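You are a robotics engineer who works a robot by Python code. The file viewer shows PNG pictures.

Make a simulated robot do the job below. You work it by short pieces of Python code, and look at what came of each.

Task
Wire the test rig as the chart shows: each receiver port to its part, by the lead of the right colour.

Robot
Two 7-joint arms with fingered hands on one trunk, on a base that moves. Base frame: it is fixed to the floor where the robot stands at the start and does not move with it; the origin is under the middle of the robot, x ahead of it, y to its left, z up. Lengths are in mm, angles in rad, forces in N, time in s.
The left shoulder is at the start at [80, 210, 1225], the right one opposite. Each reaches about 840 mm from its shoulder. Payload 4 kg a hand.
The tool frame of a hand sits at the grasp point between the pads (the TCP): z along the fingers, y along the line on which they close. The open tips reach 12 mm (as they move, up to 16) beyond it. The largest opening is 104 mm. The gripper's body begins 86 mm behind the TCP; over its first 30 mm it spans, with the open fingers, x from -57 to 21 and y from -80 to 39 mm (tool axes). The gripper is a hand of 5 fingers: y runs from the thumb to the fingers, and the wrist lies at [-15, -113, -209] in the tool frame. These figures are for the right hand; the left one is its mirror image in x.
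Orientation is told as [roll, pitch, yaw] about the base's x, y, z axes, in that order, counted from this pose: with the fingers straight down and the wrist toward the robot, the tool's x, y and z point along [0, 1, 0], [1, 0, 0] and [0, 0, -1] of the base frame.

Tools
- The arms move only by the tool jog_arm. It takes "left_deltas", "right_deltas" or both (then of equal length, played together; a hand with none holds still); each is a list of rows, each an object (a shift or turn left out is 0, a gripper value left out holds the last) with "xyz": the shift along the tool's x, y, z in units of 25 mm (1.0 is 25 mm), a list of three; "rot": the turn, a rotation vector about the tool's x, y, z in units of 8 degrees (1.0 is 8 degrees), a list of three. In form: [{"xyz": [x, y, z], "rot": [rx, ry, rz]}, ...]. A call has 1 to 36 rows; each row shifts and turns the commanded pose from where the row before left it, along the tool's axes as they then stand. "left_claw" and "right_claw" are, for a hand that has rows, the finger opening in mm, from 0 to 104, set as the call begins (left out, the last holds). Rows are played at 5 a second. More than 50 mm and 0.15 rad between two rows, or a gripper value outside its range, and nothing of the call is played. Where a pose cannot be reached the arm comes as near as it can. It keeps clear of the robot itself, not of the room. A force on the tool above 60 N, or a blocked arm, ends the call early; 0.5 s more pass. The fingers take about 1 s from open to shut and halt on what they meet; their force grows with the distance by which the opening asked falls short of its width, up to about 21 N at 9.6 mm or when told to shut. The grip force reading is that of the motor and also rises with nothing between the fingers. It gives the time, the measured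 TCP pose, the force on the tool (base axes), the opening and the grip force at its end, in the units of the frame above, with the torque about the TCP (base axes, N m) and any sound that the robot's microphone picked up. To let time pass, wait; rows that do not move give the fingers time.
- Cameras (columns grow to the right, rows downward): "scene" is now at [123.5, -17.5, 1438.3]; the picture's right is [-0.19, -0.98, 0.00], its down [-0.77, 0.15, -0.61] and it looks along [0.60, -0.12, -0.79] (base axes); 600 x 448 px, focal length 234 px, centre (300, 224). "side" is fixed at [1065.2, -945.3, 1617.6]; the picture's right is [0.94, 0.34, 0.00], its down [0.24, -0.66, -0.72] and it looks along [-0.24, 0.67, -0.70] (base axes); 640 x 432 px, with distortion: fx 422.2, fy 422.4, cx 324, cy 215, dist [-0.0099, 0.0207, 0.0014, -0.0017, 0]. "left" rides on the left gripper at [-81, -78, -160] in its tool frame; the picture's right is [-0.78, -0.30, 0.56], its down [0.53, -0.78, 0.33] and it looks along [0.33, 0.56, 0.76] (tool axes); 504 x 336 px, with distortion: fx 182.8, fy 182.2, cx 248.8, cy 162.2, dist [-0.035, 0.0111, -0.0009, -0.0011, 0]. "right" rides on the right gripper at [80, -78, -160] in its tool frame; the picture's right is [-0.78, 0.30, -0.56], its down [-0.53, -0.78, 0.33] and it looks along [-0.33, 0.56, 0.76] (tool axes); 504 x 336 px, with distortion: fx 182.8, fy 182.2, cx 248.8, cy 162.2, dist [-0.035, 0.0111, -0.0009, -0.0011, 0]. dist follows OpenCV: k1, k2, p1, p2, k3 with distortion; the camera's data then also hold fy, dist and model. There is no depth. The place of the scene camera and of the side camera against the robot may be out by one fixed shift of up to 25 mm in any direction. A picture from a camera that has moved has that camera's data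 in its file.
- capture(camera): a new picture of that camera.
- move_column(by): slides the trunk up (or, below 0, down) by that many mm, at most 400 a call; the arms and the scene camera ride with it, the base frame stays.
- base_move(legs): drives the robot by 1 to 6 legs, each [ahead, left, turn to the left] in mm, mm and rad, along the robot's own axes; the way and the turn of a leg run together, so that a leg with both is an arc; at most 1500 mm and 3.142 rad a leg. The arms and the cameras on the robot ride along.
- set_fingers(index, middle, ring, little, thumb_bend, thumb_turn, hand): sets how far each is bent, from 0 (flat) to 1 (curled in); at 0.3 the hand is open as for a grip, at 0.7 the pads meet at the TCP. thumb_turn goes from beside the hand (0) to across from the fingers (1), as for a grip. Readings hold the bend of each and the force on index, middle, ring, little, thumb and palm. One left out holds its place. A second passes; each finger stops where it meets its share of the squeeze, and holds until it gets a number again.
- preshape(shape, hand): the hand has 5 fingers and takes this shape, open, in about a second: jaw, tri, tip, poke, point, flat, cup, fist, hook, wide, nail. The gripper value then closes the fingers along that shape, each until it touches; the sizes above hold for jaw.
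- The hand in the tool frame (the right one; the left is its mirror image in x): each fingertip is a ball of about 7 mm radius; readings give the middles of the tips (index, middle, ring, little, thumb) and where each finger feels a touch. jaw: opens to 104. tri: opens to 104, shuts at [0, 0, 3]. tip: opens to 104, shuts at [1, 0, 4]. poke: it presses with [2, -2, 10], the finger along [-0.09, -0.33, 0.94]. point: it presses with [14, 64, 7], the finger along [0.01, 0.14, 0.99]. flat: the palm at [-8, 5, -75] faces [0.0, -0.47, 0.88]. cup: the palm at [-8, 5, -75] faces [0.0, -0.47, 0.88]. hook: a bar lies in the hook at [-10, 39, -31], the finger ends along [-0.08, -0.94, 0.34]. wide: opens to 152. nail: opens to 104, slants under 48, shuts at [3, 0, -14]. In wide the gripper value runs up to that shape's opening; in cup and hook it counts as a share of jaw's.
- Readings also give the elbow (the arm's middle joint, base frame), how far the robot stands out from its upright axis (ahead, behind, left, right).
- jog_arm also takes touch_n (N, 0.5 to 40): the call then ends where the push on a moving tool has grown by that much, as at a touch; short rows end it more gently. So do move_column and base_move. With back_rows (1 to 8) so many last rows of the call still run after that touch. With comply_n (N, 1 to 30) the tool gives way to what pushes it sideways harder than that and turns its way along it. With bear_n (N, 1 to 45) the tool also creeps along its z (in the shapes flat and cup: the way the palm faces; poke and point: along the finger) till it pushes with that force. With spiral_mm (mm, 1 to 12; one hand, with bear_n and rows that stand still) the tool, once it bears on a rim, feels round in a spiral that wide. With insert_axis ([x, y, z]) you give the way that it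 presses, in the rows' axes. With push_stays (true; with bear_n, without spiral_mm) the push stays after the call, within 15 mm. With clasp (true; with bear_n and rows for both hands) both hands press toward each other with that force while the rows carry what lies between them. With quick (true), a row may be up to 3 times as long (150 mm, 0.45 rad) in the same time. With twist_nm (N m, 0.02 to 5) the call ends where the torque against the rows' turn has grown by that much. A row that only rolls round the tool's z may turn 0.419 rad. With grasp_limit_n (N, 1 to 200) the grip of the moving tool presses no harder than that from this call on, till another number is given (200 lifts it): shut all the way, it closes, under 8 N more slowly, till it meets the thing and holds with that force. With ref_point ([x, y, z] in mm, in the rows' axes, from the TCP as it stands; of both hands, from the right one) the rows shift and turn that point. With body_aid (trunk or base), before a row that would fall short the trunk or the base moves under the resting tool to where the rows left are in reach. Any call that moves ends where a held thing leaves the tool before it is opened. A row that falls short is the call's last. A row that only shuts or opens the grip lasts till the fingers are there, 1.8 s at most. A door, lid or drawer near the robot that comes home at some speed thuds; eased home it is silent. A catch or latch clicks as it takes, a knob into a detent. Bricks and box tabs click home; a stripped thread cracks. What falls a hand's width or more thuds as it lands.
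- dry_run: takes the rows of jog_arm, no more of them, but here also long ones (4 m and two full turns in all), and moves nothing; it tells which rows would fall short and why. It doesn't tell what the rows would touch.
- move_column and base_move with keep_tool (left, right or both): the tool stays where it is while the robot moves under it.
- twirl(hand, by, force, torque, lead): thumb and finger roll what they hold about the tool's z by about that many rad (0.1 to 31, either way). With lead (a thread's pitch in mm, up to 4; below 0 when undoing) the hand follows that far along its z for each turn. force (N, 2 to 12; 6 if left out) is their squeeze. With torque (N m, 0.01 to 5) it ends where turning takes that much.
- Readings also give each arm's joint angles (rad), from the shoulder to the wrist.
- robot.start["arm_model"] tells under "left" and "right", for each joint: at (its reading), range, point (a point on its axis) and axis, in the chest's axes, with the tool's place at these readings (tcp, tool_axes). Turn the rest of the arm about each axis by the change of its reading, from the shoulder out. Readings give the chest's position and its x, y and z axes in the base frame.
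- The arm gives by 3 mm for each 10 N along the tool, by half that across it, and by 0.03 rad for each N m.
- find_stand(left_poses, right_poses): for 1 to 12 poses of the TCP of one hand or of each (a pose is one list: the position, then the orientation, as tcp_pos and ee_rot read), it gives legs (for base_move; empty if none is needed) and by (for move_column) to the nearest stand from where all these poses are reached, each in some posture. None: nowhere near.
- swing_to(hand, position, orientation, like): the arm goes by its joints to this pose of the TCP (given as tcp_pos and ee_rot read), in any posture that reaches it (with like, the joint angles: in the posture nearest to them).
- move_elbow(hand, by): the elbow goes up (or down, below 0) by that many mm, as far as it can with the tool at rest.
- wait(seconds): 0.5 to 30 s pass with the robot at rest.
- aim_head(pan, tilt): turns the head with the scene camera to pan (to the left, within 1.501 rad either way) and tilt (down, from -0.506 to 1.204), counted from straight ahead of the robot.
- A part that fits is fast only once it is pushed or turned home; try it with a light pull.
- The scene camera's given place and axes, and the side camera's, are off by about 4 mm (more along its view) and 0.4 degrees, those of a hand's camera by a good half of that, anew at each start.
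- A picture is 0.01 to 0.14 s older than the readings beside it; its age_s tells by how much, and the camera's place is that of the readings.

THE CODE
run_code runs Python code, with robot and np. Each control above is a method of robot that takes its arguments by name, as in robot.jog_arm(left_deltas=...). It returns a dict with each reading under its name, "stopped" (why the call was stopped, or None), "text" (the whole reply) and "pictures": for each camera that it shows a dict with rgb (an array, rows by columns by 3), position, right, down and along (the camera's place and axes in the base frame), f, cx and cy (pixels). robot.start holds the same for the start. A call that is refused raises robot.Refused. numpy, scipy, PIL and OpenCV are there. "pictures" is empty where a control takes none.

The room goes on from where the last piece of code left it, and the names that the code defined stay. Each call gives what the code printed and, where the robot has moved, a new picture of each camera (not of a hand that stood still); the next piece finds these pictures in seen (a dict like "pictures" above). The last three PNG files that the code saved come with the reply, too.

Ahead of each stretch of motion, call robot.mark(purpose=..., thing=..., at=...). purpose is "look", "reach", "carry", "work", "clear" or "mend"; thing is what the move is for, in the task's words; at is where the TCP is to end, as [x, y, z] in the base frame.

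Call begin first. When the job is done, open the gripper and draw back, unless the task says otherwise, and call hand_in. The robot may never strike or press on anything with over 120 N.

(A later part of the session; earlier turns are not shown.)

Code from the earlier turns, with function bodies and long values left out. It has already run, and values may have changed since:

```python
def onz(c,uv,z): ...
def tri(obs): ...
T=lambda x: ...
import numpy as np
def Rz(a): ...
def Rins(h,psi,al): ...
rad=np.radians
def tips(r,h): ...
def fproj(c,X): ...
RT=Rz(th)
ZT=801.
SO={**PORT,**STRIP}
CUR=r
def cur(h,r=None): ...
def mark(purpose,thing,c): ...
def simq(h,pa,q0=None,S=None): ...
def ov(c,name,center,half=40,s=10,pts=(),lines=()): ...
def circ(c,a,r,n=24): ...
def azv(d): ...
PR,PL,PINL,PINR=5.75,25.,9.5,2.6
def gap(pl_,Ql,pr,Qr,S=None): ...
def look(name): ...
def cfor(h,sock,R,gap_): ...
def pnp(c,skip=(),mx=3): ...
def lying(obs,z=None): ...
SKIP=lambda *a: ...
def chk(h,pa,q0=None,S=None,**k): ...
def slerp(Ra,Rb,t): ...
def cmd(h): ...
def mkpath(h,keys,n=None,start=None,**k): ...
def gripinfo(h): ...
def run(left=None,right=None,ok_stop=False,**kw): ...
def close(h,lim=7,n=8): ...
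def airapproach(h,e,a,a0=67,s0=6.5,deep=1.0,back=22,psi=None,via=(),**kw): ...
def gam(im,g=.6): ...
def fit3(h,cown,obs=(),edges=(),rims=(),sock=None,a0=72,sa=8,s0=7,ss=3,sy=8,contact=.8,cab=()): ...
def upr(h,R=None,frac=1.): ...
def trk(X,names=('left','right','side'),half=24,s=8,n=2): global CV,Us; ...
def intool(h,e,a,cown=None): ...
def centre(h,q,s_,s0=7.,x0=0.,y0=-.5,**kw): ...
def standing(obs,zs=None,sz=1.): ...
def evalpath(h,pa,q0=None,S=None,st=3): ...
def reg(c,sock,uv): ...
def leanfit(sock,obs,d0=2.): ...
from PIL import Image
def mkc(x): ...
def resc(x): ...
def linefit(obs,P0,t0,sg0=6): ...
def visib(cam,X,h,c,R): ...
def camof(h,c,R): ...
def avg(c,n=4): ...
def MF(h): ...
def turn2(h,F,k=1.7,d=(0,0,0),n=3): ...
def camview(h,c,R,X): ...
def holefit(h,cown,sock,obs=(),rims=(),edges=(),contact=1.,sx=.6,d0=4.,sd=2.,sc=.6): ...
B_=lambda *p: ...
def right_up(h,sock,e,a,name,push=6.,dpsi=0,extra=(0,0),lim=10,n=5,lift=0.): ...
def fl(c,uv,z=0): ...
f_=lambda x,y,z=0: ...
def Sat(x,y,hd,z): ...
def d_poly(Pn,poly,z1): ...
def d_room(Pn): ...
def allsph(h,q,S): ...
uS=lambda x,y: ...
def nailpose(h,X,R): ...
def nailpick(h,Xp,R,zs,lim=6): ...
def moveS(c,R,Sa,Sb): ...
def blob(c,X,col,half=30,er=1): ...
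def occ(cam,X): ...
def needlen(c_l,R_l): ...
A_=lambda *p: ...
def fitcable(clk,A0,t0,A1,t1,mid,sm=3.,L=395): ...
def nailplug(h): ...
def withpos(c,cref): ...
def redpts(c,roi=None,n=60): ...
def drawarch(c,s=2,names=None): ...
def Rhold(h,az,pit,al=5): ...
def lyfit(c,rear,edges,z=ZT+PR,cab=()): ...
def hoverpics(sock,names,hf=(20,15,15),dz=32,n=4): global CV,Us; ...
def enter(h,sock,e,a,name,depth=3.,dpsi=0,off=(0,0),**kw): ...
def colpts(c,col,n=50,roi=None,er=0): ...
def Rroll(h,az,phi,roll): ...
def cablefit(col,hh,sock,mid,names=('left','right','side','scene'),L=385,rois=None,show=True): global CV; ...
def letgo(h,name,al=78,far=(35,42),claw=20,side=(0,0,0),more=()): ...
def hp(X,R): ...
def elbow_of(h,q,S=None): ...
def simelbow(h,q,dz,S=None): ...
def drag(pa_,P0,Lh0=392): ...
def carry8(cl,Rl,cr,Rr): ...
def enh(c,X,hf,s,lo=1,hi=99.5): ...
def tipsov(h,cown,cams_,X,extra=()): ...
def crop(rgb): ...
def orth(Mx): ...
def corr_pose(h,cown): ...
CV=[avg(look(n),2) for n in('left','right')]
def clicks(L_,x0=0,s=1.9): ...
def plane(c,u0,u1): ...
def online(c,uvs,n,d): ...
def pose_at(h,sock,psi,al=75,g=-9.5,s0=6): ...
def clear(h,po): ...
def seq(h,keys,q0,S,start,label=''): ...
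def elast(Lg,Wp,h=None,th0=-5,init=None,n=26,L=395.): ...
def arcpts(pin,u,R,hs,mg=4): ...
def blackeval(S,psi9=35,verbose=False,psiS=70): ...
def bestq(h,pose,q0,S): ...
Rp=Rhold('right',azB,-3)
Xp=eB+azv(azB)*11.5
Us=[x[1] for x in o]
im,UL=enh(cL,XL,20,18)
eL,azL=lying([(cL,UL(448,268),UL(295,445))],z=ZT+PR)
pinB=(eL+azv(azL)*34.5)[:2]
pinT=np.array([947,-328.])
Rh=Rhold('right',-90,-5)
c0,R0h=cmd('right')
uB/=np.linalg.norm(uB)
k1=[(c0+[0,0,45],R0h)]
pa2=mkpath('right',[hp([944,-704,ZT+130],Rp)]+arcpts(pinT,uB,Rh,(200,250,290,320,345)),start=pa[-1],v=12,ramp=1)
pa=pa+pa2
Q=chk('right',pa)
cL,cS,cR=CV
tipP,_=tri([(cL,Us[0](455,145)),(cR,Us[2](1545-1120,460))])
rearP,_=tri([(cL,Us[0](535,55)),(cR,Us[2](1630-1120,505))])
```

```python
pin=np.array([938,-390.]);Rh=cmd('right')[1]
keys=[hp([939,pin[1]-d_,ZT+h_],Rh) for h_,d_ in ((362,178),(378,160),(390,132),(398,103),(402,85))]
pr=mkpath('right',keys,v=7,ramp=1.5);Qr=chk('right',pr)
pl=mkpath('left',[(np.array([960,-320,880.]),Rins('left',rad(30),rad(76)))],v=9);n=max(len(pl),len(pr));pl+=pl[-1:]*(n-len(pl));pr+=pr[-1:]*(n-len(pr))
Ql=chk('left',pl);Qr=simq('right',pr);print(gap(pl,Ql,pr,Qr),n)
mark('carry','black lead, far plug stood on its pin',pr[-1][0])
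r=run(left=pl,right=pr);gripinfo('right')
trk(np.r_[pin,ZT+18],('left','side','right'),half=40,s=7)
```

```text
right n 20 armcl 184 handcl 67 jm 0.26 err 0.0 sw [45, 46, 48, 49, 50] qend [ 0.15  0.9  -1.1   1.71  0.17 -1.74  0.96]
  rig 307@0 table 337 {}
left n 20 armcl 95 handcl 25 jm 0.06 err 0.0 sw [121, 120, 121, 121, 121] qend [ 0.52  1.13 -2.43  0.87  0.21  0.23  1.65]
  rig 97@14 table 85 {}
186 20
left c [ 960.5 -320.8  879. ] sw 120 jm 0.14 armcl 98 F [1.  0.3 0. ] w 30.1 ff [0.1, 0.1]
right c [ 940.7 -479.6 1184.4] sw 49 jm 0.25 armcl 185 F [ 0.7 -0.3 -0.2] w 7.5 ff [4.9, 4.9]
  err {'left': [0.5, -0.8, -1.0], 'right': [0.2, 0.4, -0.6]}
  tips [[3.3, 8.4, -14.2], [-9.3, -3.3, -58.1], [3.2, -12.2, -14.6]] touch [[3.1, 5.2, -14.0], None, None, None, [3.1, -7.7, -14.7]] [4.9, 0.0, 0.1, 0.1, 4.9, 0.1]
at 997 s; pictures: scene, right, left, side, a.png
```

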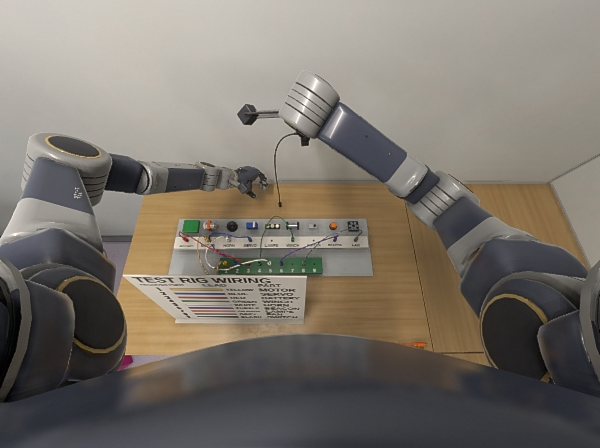

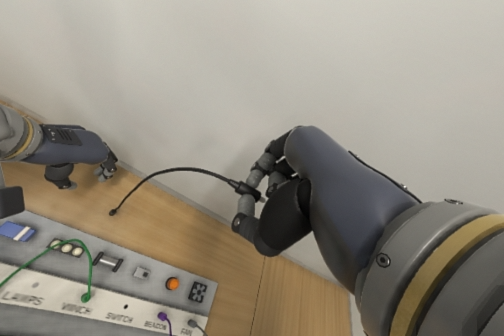

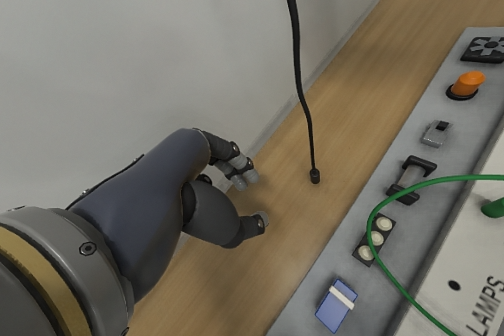

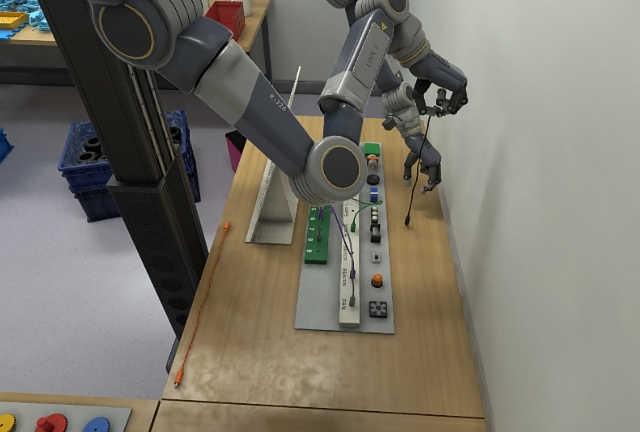

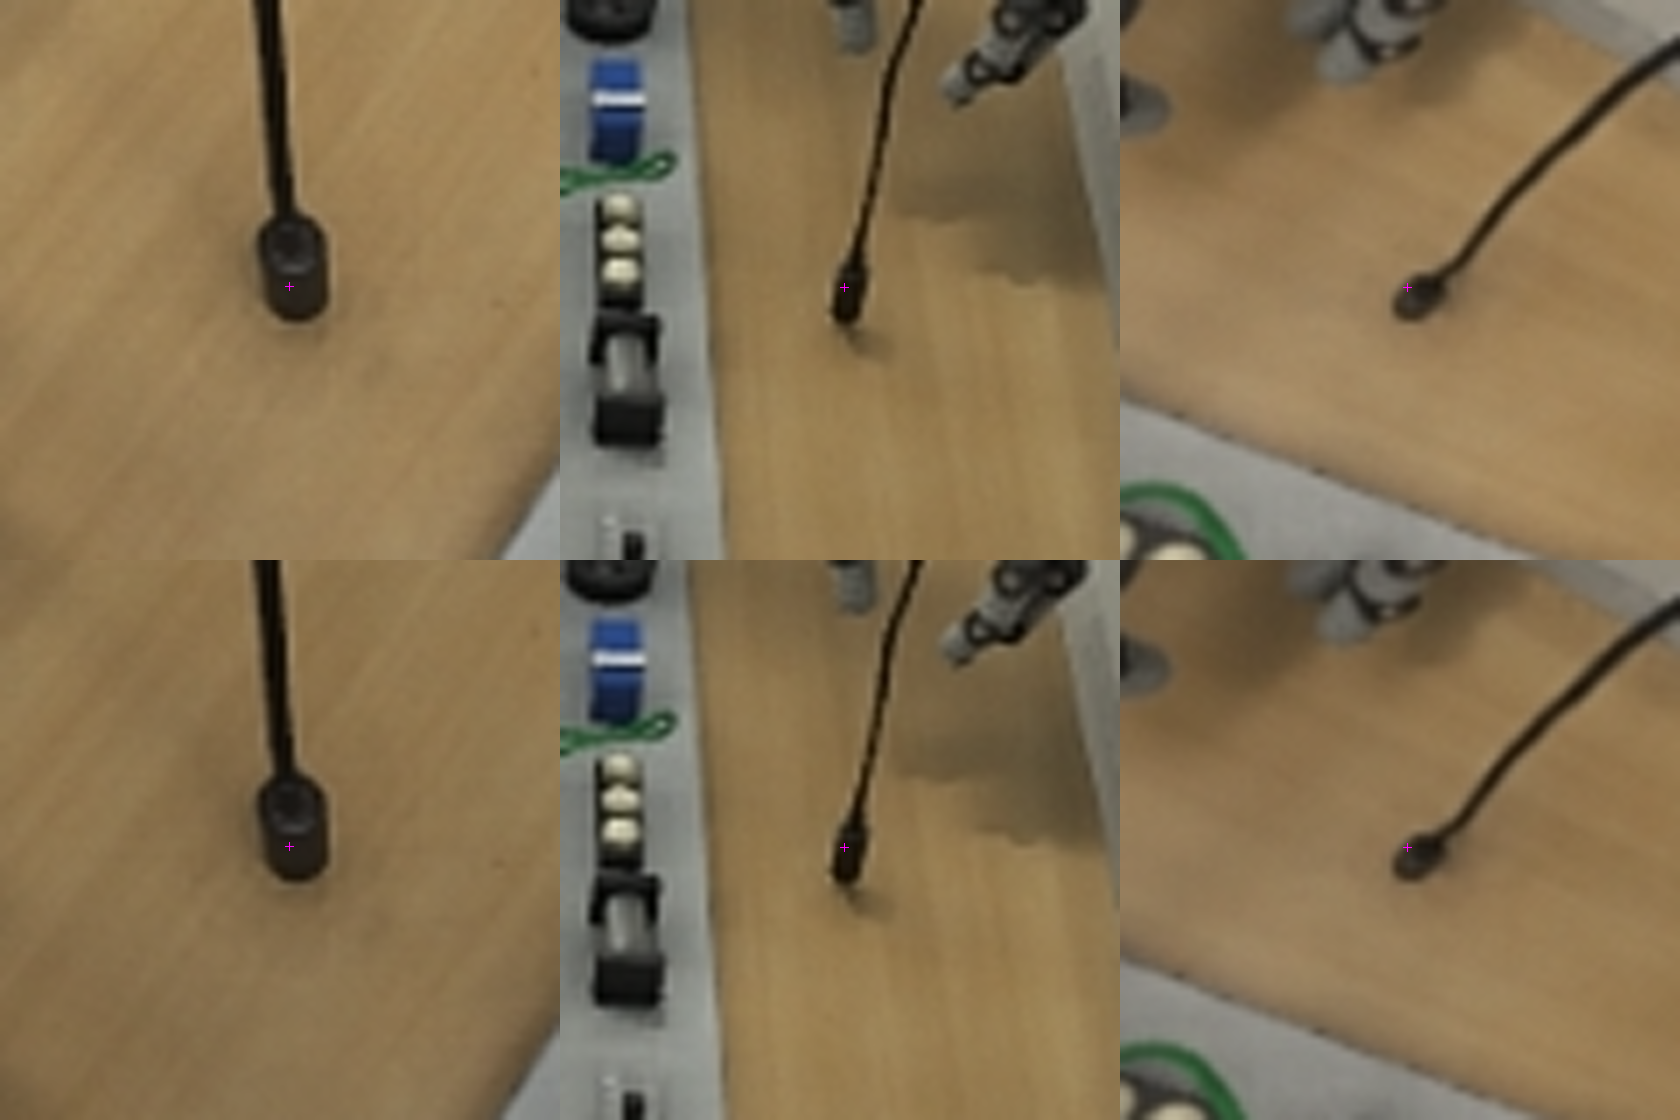

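```python
cL,cS,cR=CV;pL=pnp(cL,skip=SKIP())
for c_ in (cL,pL):
    e,a=standing([(c_,Us[0](292,245),Us[0](297,291),.3),(cS,Us[1](292,272),Us[1](286,311),.7),(cR,Us[2](308,291),Us[2](291,303),1.)],zs=ZT)
mark('reach','black lead, standing plug',e+a*6)
b=np.array([-np.sin(rad(30)),-np.cos(rad(30)),0])
r=airapproach('left',e-b*4,a,a0=77,s0=6,deep=1,back=16,psi=30,left_claw=26)
cL=avg(look('left'));cS=avg(look('side'))
o=[enh(cL,e,30,14),enh(cS,e,20,21)];Us=[x[1] for x in o]
Image.fromarray(np.hstack([gam(x[0]) for x in o])).save('a.png');gripinfo('left')
```

```text
left holes 0 shift [0. 0. 0.] [0. 0. 0.] rms None
rear [ 937.8 -392.4  834.2] a [ 0.04 -0.03 -1.  ] res [ 0.2 -0.5  0.1  0.  -0.5 -1.7 -0.6 -0.1 -1.2 -1.   0.5 -1.2  0.1 -0.1 -1.2]
rear [ 937.8 -392.4  834.2] a [ 0.04 -0.03 -1.  ] res [ 0.2 -0.5  0.1  0.  -0.5 -1.7 -0.6 -0.1 -1.2 -1.   0.5 -1.2  0.1 -0.1 -1.2]
left n 10 armcl 97 handcl 26 jm 0.15 err 0.0 sw [120, 113, 109, 108] qend [ 0.43  0.89 -2.2   0.75  0.16  0.12  1.47]
  rig 50@9 table 35 {'green': '20@9'}
  gap 185
left c [ 938.7 -390.2  826.8] sw 109 jm 0.35 armcl 118 F [-0.2 -0.  -0.3] w 26.8 ff [0.0, 0.1]
  err {'left': [-0.3, -0.5, -1.4]}
  tips [[-9.4, 19.8, 4.1], [9.4, 21.0, 3.4], [-0.3, -20.7, 3.6]] touch None [0.0, 0.1, 0.1, 0.1, 0.1, 0.1]
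at 1000 s; pictures: scene, left, side, a.png
```

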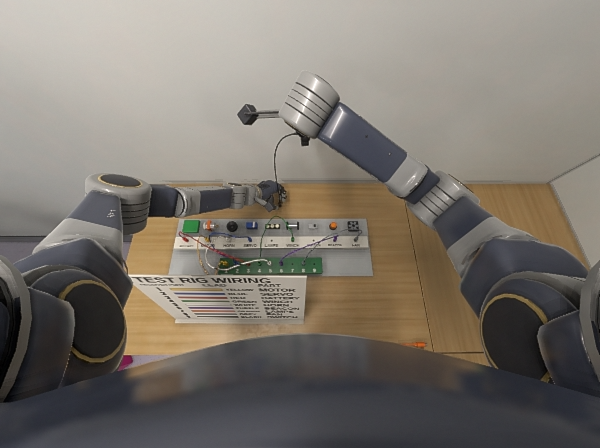

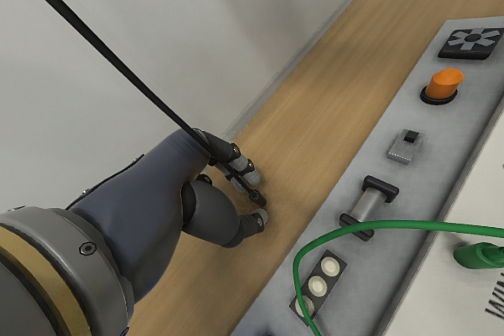

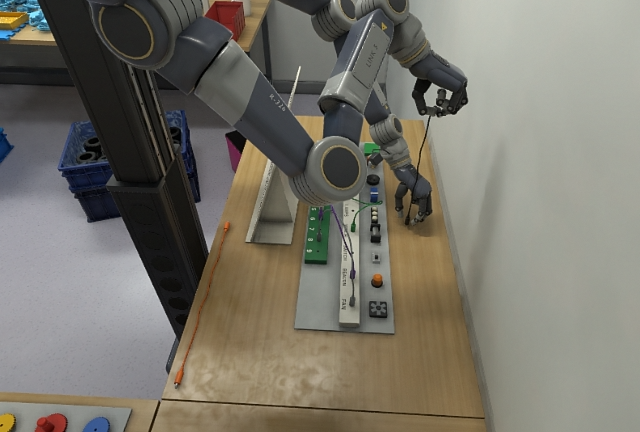

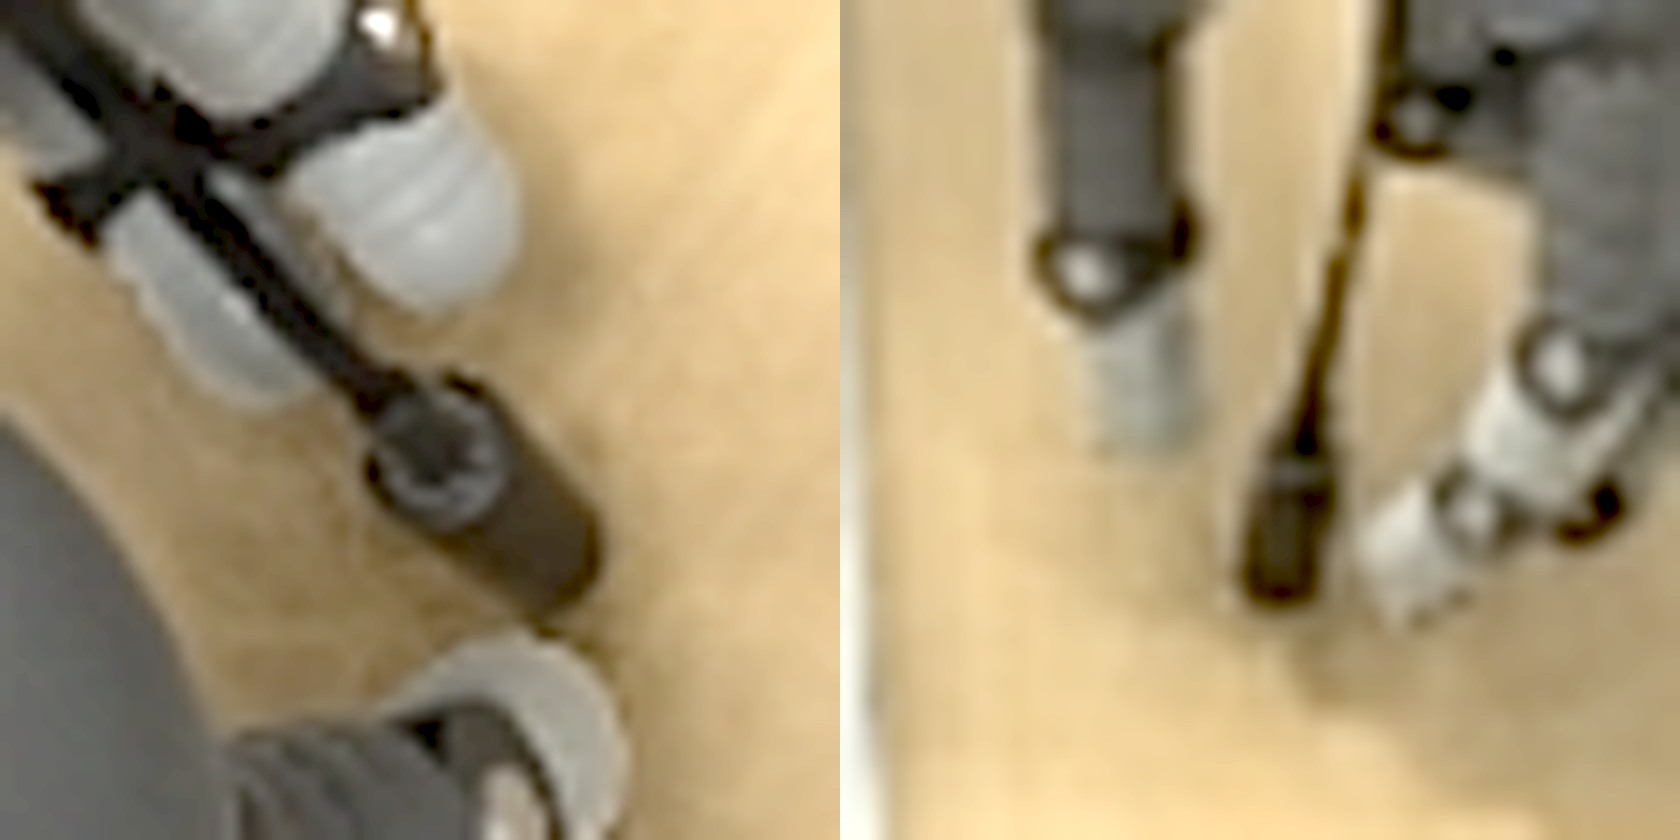

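```python
e,a=standing([(cL,Us[0](440,453),Us[0](532,545),.25),(cS,Us[1](1297-840,472),Us[1](1280-840,578),.7)],zs=ZT)
q,s_=intool('left',e,a,cL);q2,s2=intool('left',e,a)
tipsov('left',cL,[(cL,30,14),(cS,20,21)],e,extra=[circ(e,a,PR),circ(e+a*25,a,PR)])
```

```text
rear [ 936.6 -391.5  833.6] a [ 0.08  0.01 -1.  ] res [ 0.  -0.3 -0.1 -0.2 -1.2 -2.7 -0.8 -0.6  0.2  0.  -1.8]
  axis at fingertip level: xy [-2.9 -0.5] s 5.2 alpha 74 ay 1
  axis at fingertip level: xy [-2.3 -0.8] s 6.4 alpha 74 ay 1
at 1000 s; pictures: a.png
```

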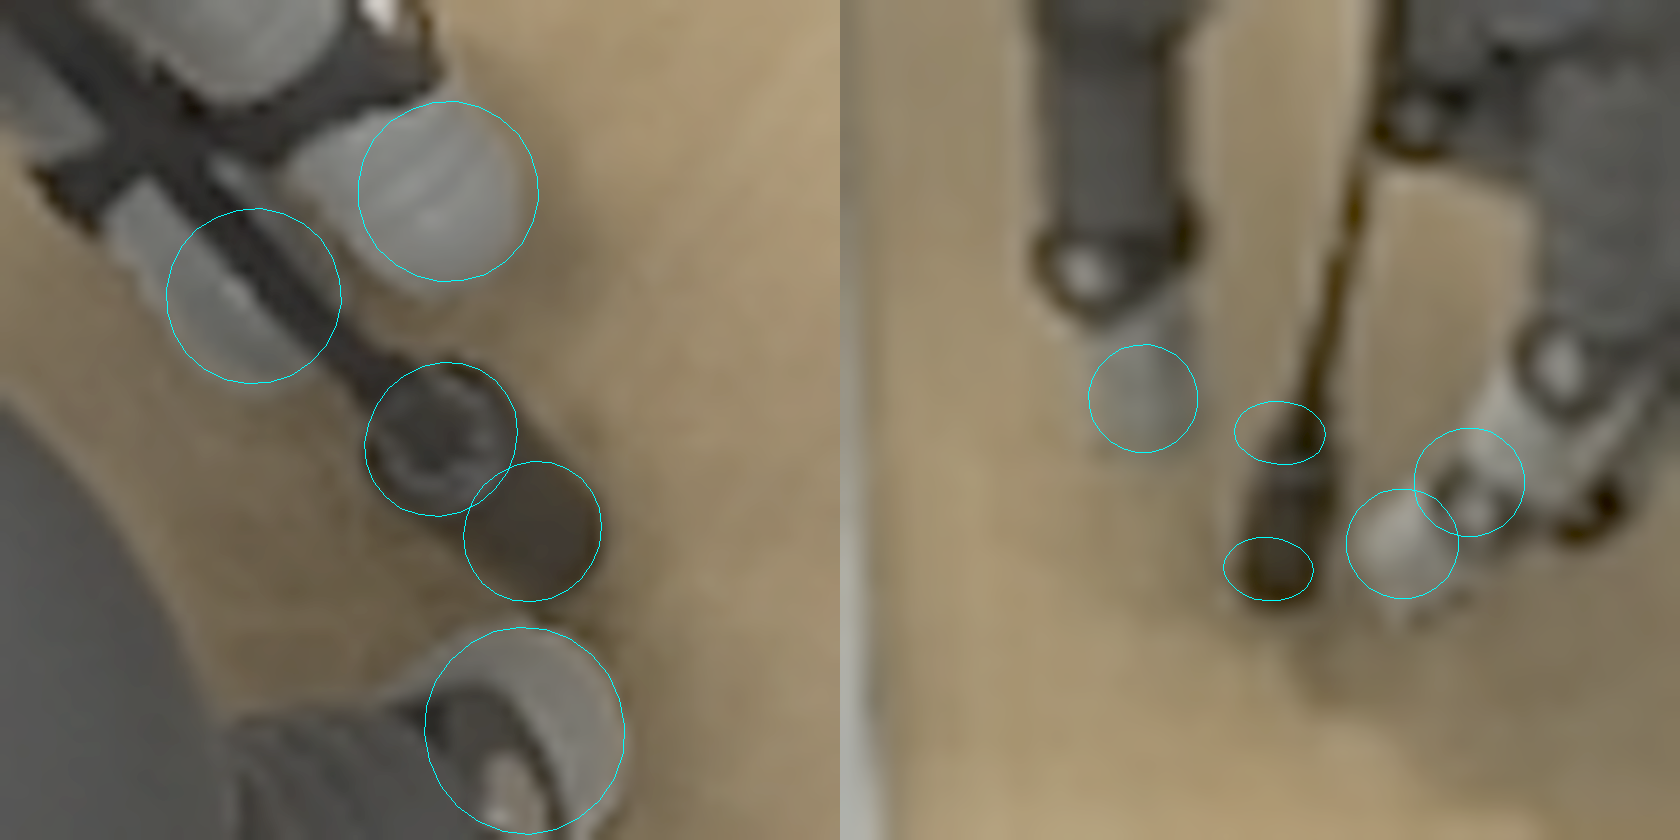

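```python
centre('left',q,s_,s0=5.8,x0=-1.5,y0=0)
close('left',7)
cL=avg(look('left'));cS=avg(look('side'))
o=[enh(cL,e,30,14),enh(cS,e,20,21)];Us=[x[1] for x in o]
Image.fromarray(np.hstack([gam(x[0]) for x in o])).save('a.png')
```

```text
left c [ 936.1 -393.7  828.2] sw 108 jm 0.36 armcl 116 F [ 0.2 -0.6 -0.4] w 26.8 ff [0.1, 0.0]
left c [ 936.  -393.8  828.1] sw 108 jm 0.36 armcl 116 F [0.  0.4 0.6] w 4.2 ff [3.0, 5.7]
  tips [[-9.2, 4.8, 3.4], [7.8, 8.0, 3.6], [-0.4, -12.3, 3.5]] touch [[-4.2, 2.4, 3.7], [5.0, 3.8, 3.6], None, None, [0.8, -6.6, 2.9]] [3.0, 4.5, 0.1, 0.1, 5.7, 0.1]
at 1004 s; pictures: scene, left, side, a.png
```

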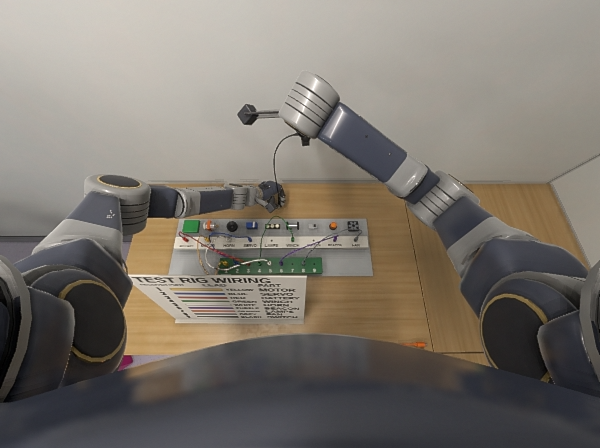

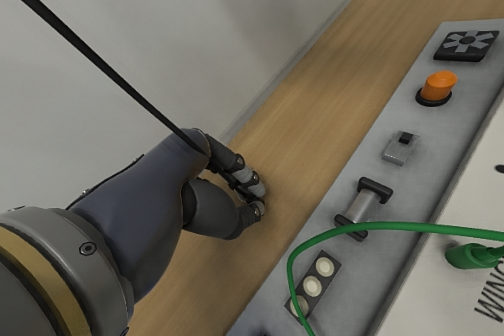

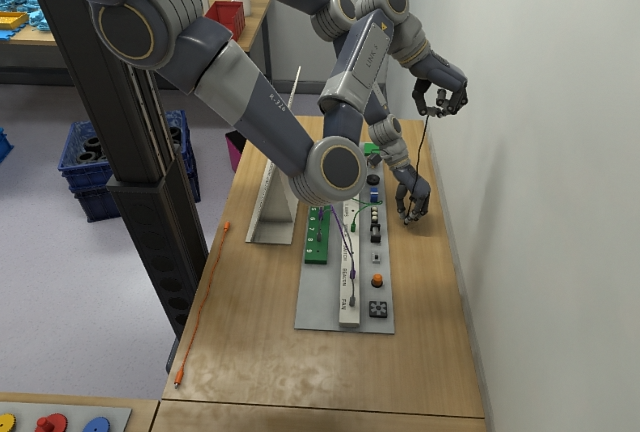

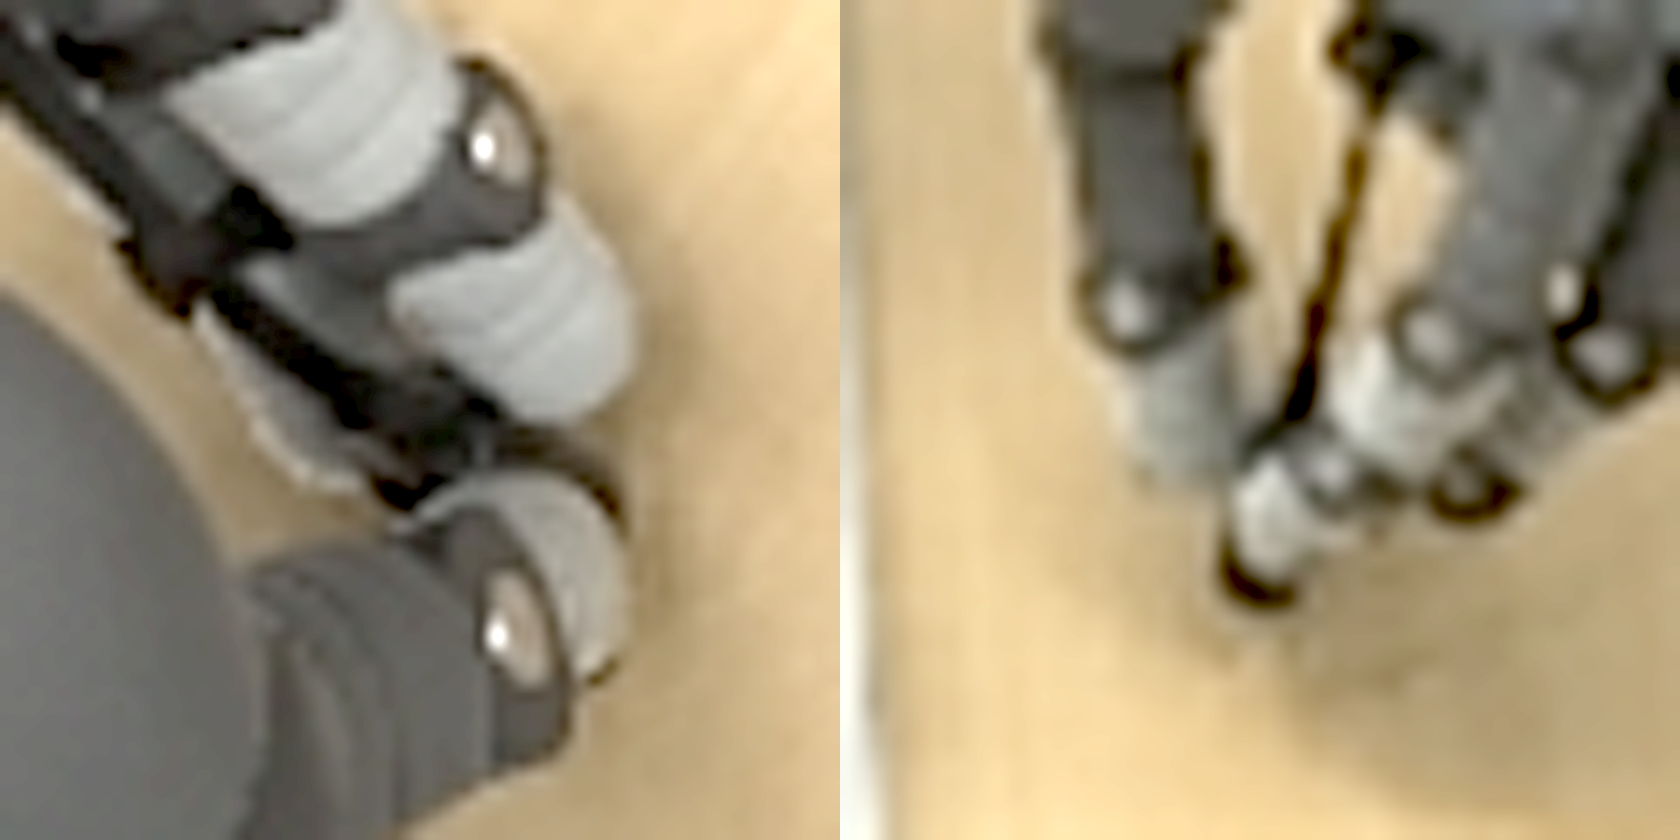

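```python
U=Us[0]
e,a=fit3('left',cL,obs=[(cL,U(428,442),0,.6),(cS,Us[1](1263-840,572),25,1.)],rims=[(cL,U(620,520),25,.3),(cL,U(598,455),25,.3)],edges=[(cL,U(535,424),.4)],a0=74,s0=5.8,ss=1)
cl,Rl=cmd('left');cr,Rr=cmd('right');Ru=upr('left');psi_now=np.degrees(np.arctan2(-Ru[1,1],Ru[0,1]));print('psi',psi_now)
for psiS in (60,72,85):
    R2=Rz(-rad(psiS-psi_now))@Ru;c2=cfor('left','SWITCH',R2,27)
    pl=mkpath('left',[(cl+[-2,-10,35],slerp(Rl,R2,.1)),(np.array([915,-480,892.]),slerp(Rl,R2,.55)),(np.array([850,-525,893.]),slerp(Rl,R2,.9)),(c2,R2)],v=14)
    pr=mkpath('right',[hp([925,-560,1195],Rr),hp([865,-665,1150],Rhold('right',-82,-5))],n=len(pl))
    print(psiS,c2.round(1),evalpath('left',pl)[0],evalpath('right',pr)[0]);Ql=chk('left',pl);Qr=chk('right',pr);print('gap',gap(pl,Ql,pr,Qr),'chord',[int(np.linalg.norm(p_[0]-(q_[0]-q_[1][:,2]*18.5))) for p_,q_ in zip(pl[::3]+pl[-1:],pr[::3]+pr[-1:])])
    print('  at socket',clear('left',(c2-[0,0,36],R2)))
```

```text
left alpha 80.2 ay 0.8 s 5.3 rear(tool) [ 0.8 -1.4 -2. ] a [ 0.02 -0.08 -1.  ] tip-hole  sd [0.8 0.5 0.8] 
  res [-0.2 -0.6 -0.2  0.1 -1.5  0.1  0.5  2.   0.9 -0.  -0.5  0.8  0.1]
psi 30.11334586576331
60 [ 790.7 -521.7  879.3] {'j2': 1.18, 'jm': 0.15, 'q6': 0.01, 'arm': 97, 'body': 132, 'hcl': 52, 'err': 0.0, 'dq': 0.06} {'j2': 0.9, 'jm': 0.26, 'q6': 1.41, 'arm': 184, 'body': 106, 'hcl': 67, 'err': 0.0, 'dq': 0.11}
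left n 21 armcl 97 handcl 52 jm 0.15 err 0.0 sw [109, 118, 131, 137, 137, 134] qend [ 0.17  1.09 -2.39  1.24  0.12 -0.12  1.51]
  rig 51@0 table 39 {'green': '17@0'}
right n 21 armcl 184 handcl 67 jm 0.26 err 0.0 sw [49, 47, 44, 40, 34, 28] qend [ 1.33  0.46 -1.54  2.15  0.24 -1.41  0.26]
  rig 294@20 table 339 {}
gap 155 chord [380, 352, 330, 315, 306, 302, 312, 317]
  at socket ({'purple': 16}, 57)
72 [ 790.3 -521.4  879.3] {'j2': 1.2, 'jm': 0.11, 'q6': 0.07, 'arm': 106, 'body': 130, 'hcl': 51, 'err': 0.0, 'dq': 0.06} {'j2': 0.9, 'jm': 0.26, 'q6': 1.41, 'arm': 184, 'body': 106, 'hcl': 67, 'err': 0.0, 'dq': 0.11}
left n 21 armcl 106 handcl 51 jm 0.11 err 0.0 sw [109, 119, 133, 141, 142, 140] qend [ 0.09  1.15 -2.45  1.16  0.1   0.08  1.49]
  rig 51@0 table 39 {'green': '17@0'}
right n 21 armcl 184 handcl 67 jm 0.26 err 0.0 sw [49, 47, 44, 40, 34, 28] qend [ 1.33  0.46 -1.54  2.15  0.24 -1.41  0.26]
  rig 294@20 table 339 {}
gap 161 chord [380, 352, 329, 315, 306, 303, 312, 317]
  at socket ({'purple': 18}, 67)
85 [ 789.9 -520.9  879.3] {'j2': 1.21, 'jm': 0.08, 'q6': 0.09, 'arm': 91, 'body': 125, 'hcl': 50, 'err': 0.0, 'dq': 0.06} {'j2': 0.9, 'jm': 0.26, 'q6': 1.41, 'arm': 184, 'body': 106, 'hcl': 67, 'err': 0.0, 'dq': 0.11}
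left n 21 armcl 91 handcl 50 jm 0.08 err 0.0 sw [109, 121, 135, 143, 145, 145] qend [ 0.02  1.18 -2.49  1.05  0.03  0.3   1.46]
  rig 51@0 table 39 {'green': '17@0'}
right n 21 armcl 184 handcl 67 jm 0.26 err 0.0 sw [49, 47, 44, 40, 34, 28] qend [ 1.33  0.46 -1.54  2.15  0.24 -1.41  0.26]
  rig 294@20 table 339 {}
gap 157 chord [380, 352, 329, 315, 306, 303, 312, 317]
  at socket ({}, 82)
at 1004 s; pictures: none, as the robot has not moved
```

```python
psiS=48;R2=Rz(-rad(psiS-psi_now))@Ru;c2=cfor('left','SWITCH',R2,27)
pl=mkpath('left',[(cl+[2,-12,35],slerp(Rl,R2,.1)),(np.array([925,-490,892.]),slerp(Rl,R2,.55)),(np.array([855,-530,893.]),slerp(Rl,R2,.9)),(c2,R2)],v=14)
pr=mkpath('right',[hp([925,-560,1195],Rr),hp([865,-665,1150],Rhold('right',-82,-5))],n=len(pl))
Ql=chk('left',pl);Qr=chk('right',pr);g=gap(pl,Ql,pr,Qr);print('gap',g,clear('left',(c2-[0,0,36],R2)))
assert g>30
mark('carry','black lead to SWITCH',c2)
r=run(left=pl,right=pr);gripinfo('left');gripinfo('right')
cL=avg(look('left'));cS=avg(look('side'));cR=avg(look('right'));X=SO['SWITCH']+[0,0,32]
o=[enh(cL,X,24,14),enh(cS,X,21,16),enh(cR,X,21,16)];Us=[x[1] for x in o]
Image.fromarray(np.hstack([gam(x[0]) for x in o])[:, :2000]).save('a.png')
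```

```text
left n 22 armcl 70 handcl 48 jm 0.2 err 0.0 sw [110, 120, 131, 134, 131, 126] qend [ 0.25  1.01 -2.32  1.31  0.09 -0.33  1.56]
  rig 51@0 table 39 {'green': '17@0'}
right n 22 armcl 184 handcl 67 jm 0.26 err 0.0 sw [49, 46, 43, 40, 34, 28] qend [ 1.33  0.46 -1.54  2.15  0.24 -1.41  0.26]
  rig 294@21 table 339 {}
gap 137 ({'purple': 19}, 52)
left c [ 790.  -523.1  879.2] sw 127 jm 0.24 armcl 67 F [ 0.2 -0.2 -0.4] w 5.9 ff [2.2, 5.7]
right c [ 867.4 -669.8 1131. ] sw 29 jm 0.41 armcl 261 F [-0.8  0.5  0.4] w 7.6 ff [4.7, 4.8]
  err {'left': [-1.2, -1.3, -0.0], 'right': [0.1, -0.0, -1.0]}
  tips [[-9.2, 4.8, 3.4], [9.3, 7.5, 4.5], [-0.6, -12.3, 2.2]] touch [[-3.8, 2.5, 3.4], [6.0, 4.1, 3.7], None, None, [1.0, -6.4, 2.8]] [2.2, 4.4, 0.1, 0.0, 5.7, 0.0]
  tips [[3.9, 9.4, -14.1], [-9.3, -3.3, -58.1], [2.2, -13.3, -16.0]] touch [[3.0, 4.7, -12.6], None, None, None, [3.0, -6.5, -14.1]] [4.7, 0.1, 0.1, 0.0, 4.8, 0.1]
at 1009 s; pictures: scene, right, left, side, a.png
```

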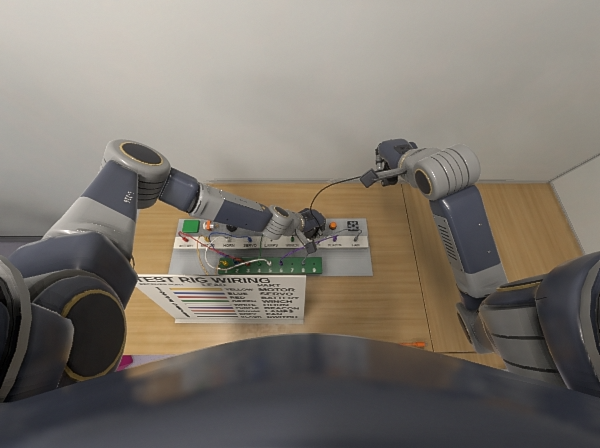

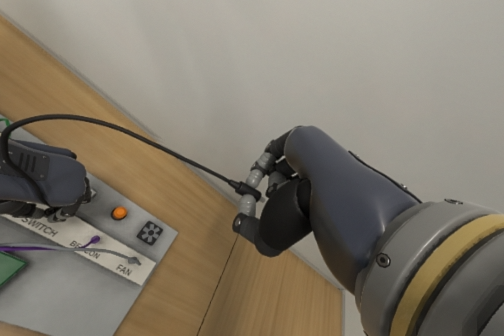

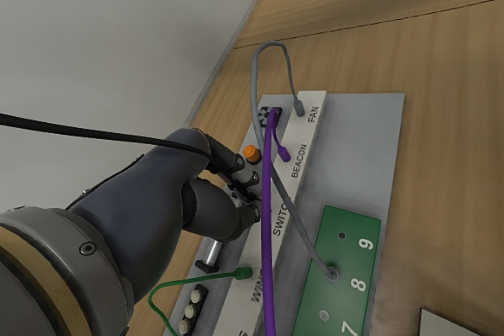

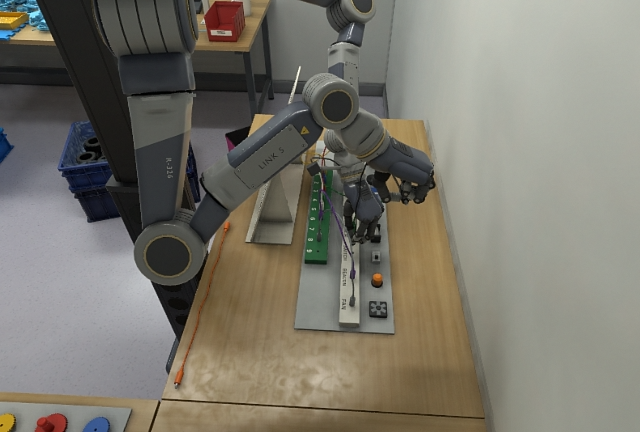

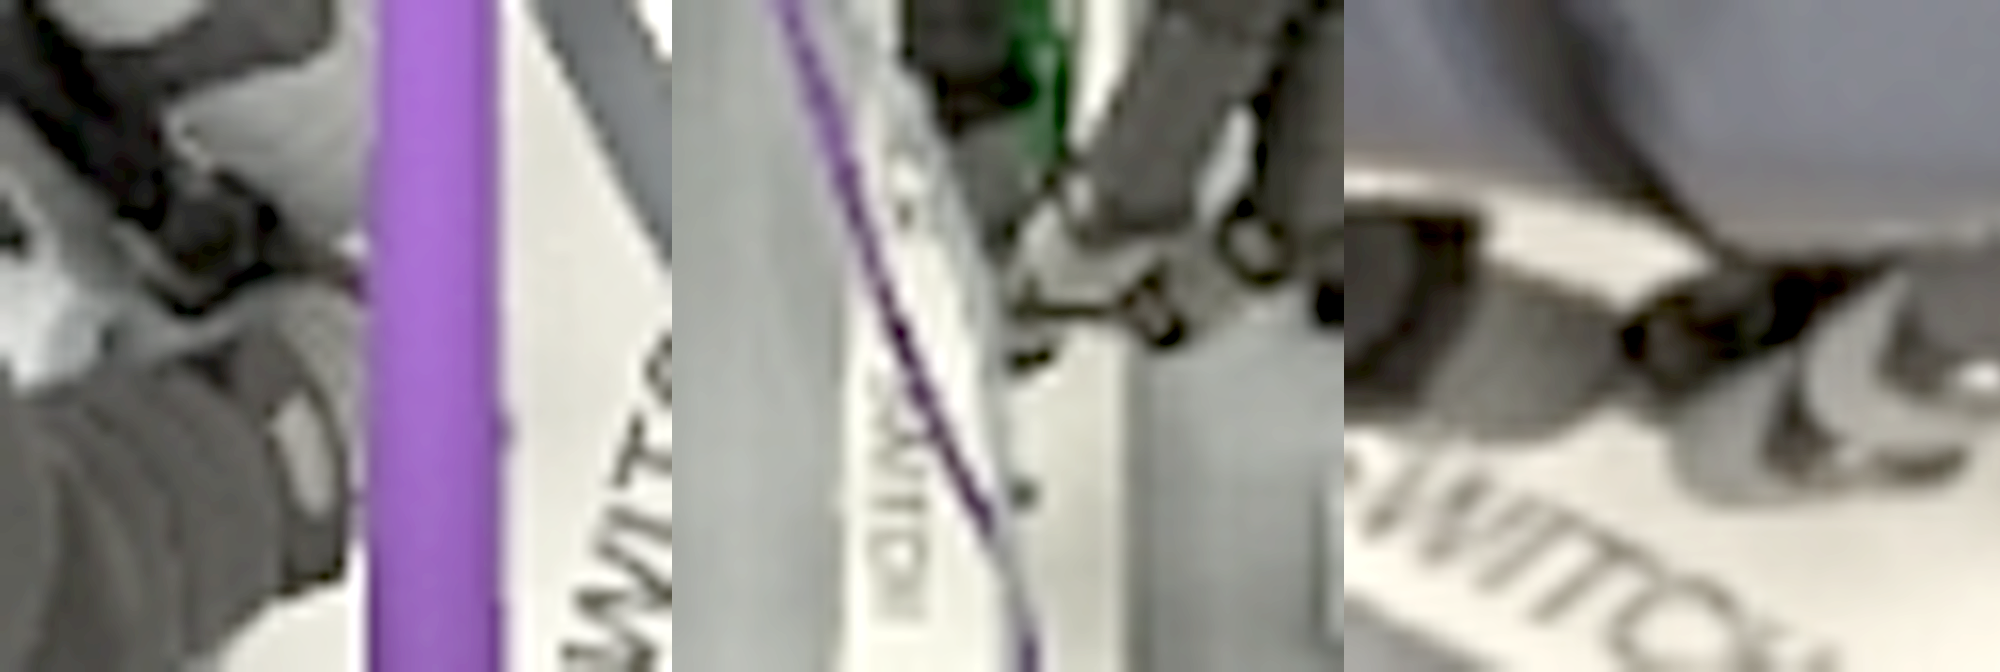

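```python
pL=pnp(cL,skip=[k for k in SO if k not in (7,9)]);pS=reg(cS,'SWITCH',Us[1](350,493));pR=pnp(cR,skip=[k for k in SO if k not in (9,)])
U,V_,W_=Us
print('hole in left (crop px)',(fproj(pL,RT@SO['SWITCH'])-np.array(U(0,0)))*14)
e,a=fit3('left',pL,obs=[(pL,U(200,245),0,.4)],rims=[(pL,U(190,318),0,.3),(pL,U(275,225),0,.4),(pS,V_(355,372),25,.4),(pS,V_(383,350),25,.5)],edges=[(pL,U(345,262),.3),(pL,U(300,245),.4)],sock='SWITCH',a0=80,sa=4,s0=5.5,ss=1,sy=4)
L_=[circ(e,a,PR),circ(e+a*25,a,PR),np.array([e,e+a*34.5]),circ(SO['SWITCH'],[0,0,1],2.5)]
Image.fromarray(np.hstack([gam(ov(c_,None,X,f_,s_,lines=L_)[0])[:660,:660] for c_,f_,s_ in ((pL,24,14),(pS,21,16),(pR,21,16))])).save('a.png')
```

```text
left holes 1 shift [ 1.1 -0.5  0. ] [-0.6  0.7  0. ] rms 0.01
reg shift [-1.2  0.  -0. ]
right holes 0 shift [0. 0. 0.] [0. 0. 0.] rms None
hole in left (crop px) [484.44 438.21]
left alpha 78.8 ay -4.1 s 5.1 rear(tool) [ 1.6 -0.1 -2.2] a [-0.04  0.08 -1.  ] tip-hole [-0.2  0.6 28.7] sd [1.6 0.8 0.7] 
  res [ 0.2 -0.2  0.5 -2.7 -0.7  0.2  2.  -0.8  2.   0.4  1.  -0.4 -0.3 -1. ]
at 1009 s; pictures: a.png
```

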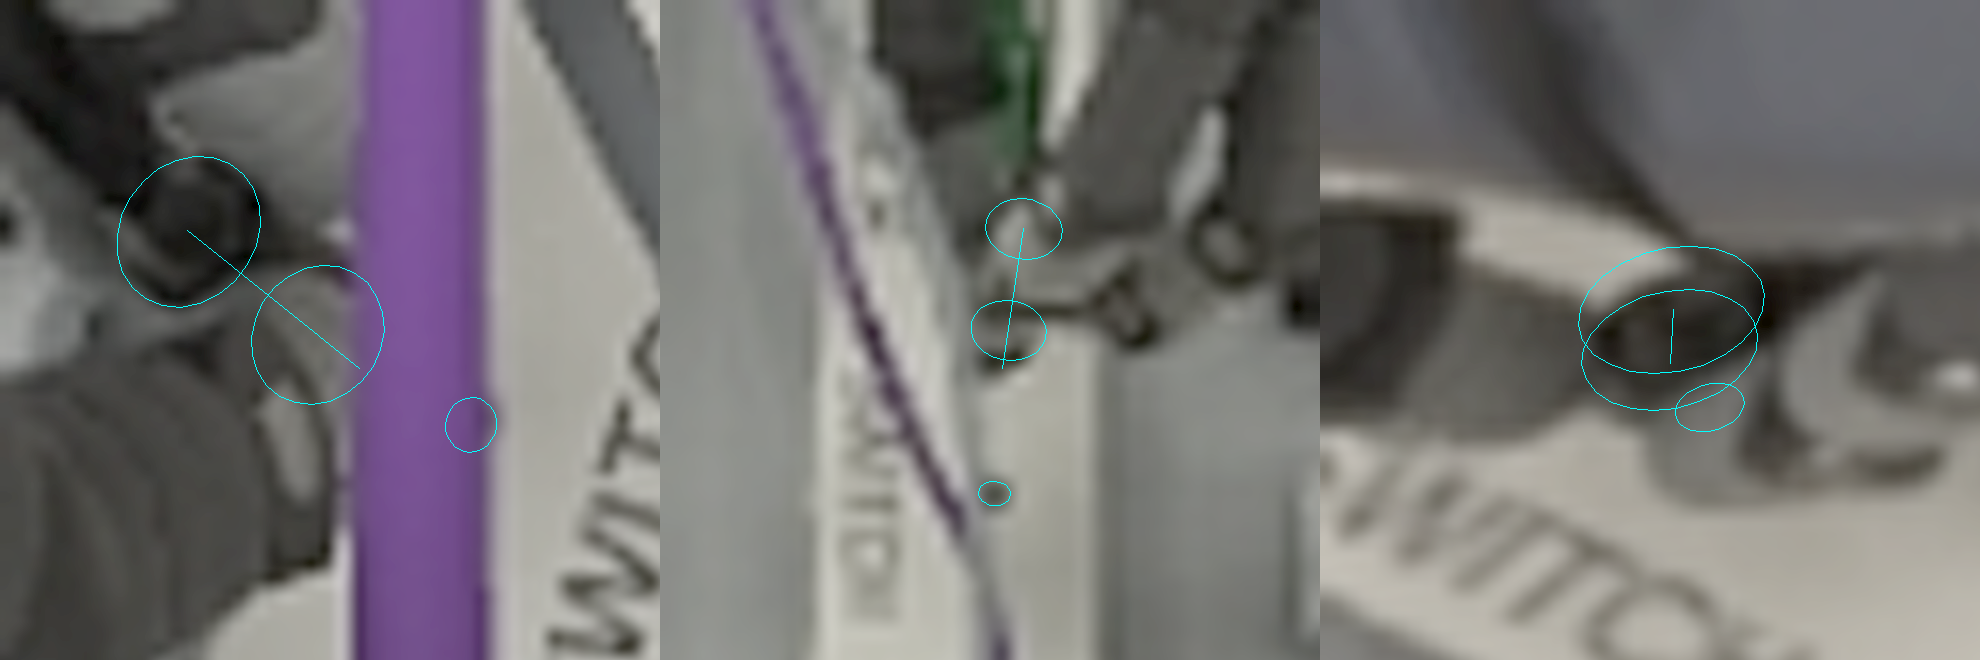

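```python
cL8=avg(look('left'),8);cL8.update({k:pL[k] for k in ('position','right','down','along')});cS8=avg(look('side'),8);cS8['position']=pS['position']
X2=SO['SWITCH']+[0,0,50]
def gm(im,g=.6): return (255*(im/255.)**g).astype(np.uint8)
o=[enh(cL8,X2,14,32,0,90),enh(cS8,SO['SWITCH']+[0,0,30],14,32)];Us=[x[1] for x in o]
Image.fromarray(np.hstack([gm(o[0][0]),o[1][0]])).save('a.png')
```

```text
at 1009 s; pictures: a.png
```

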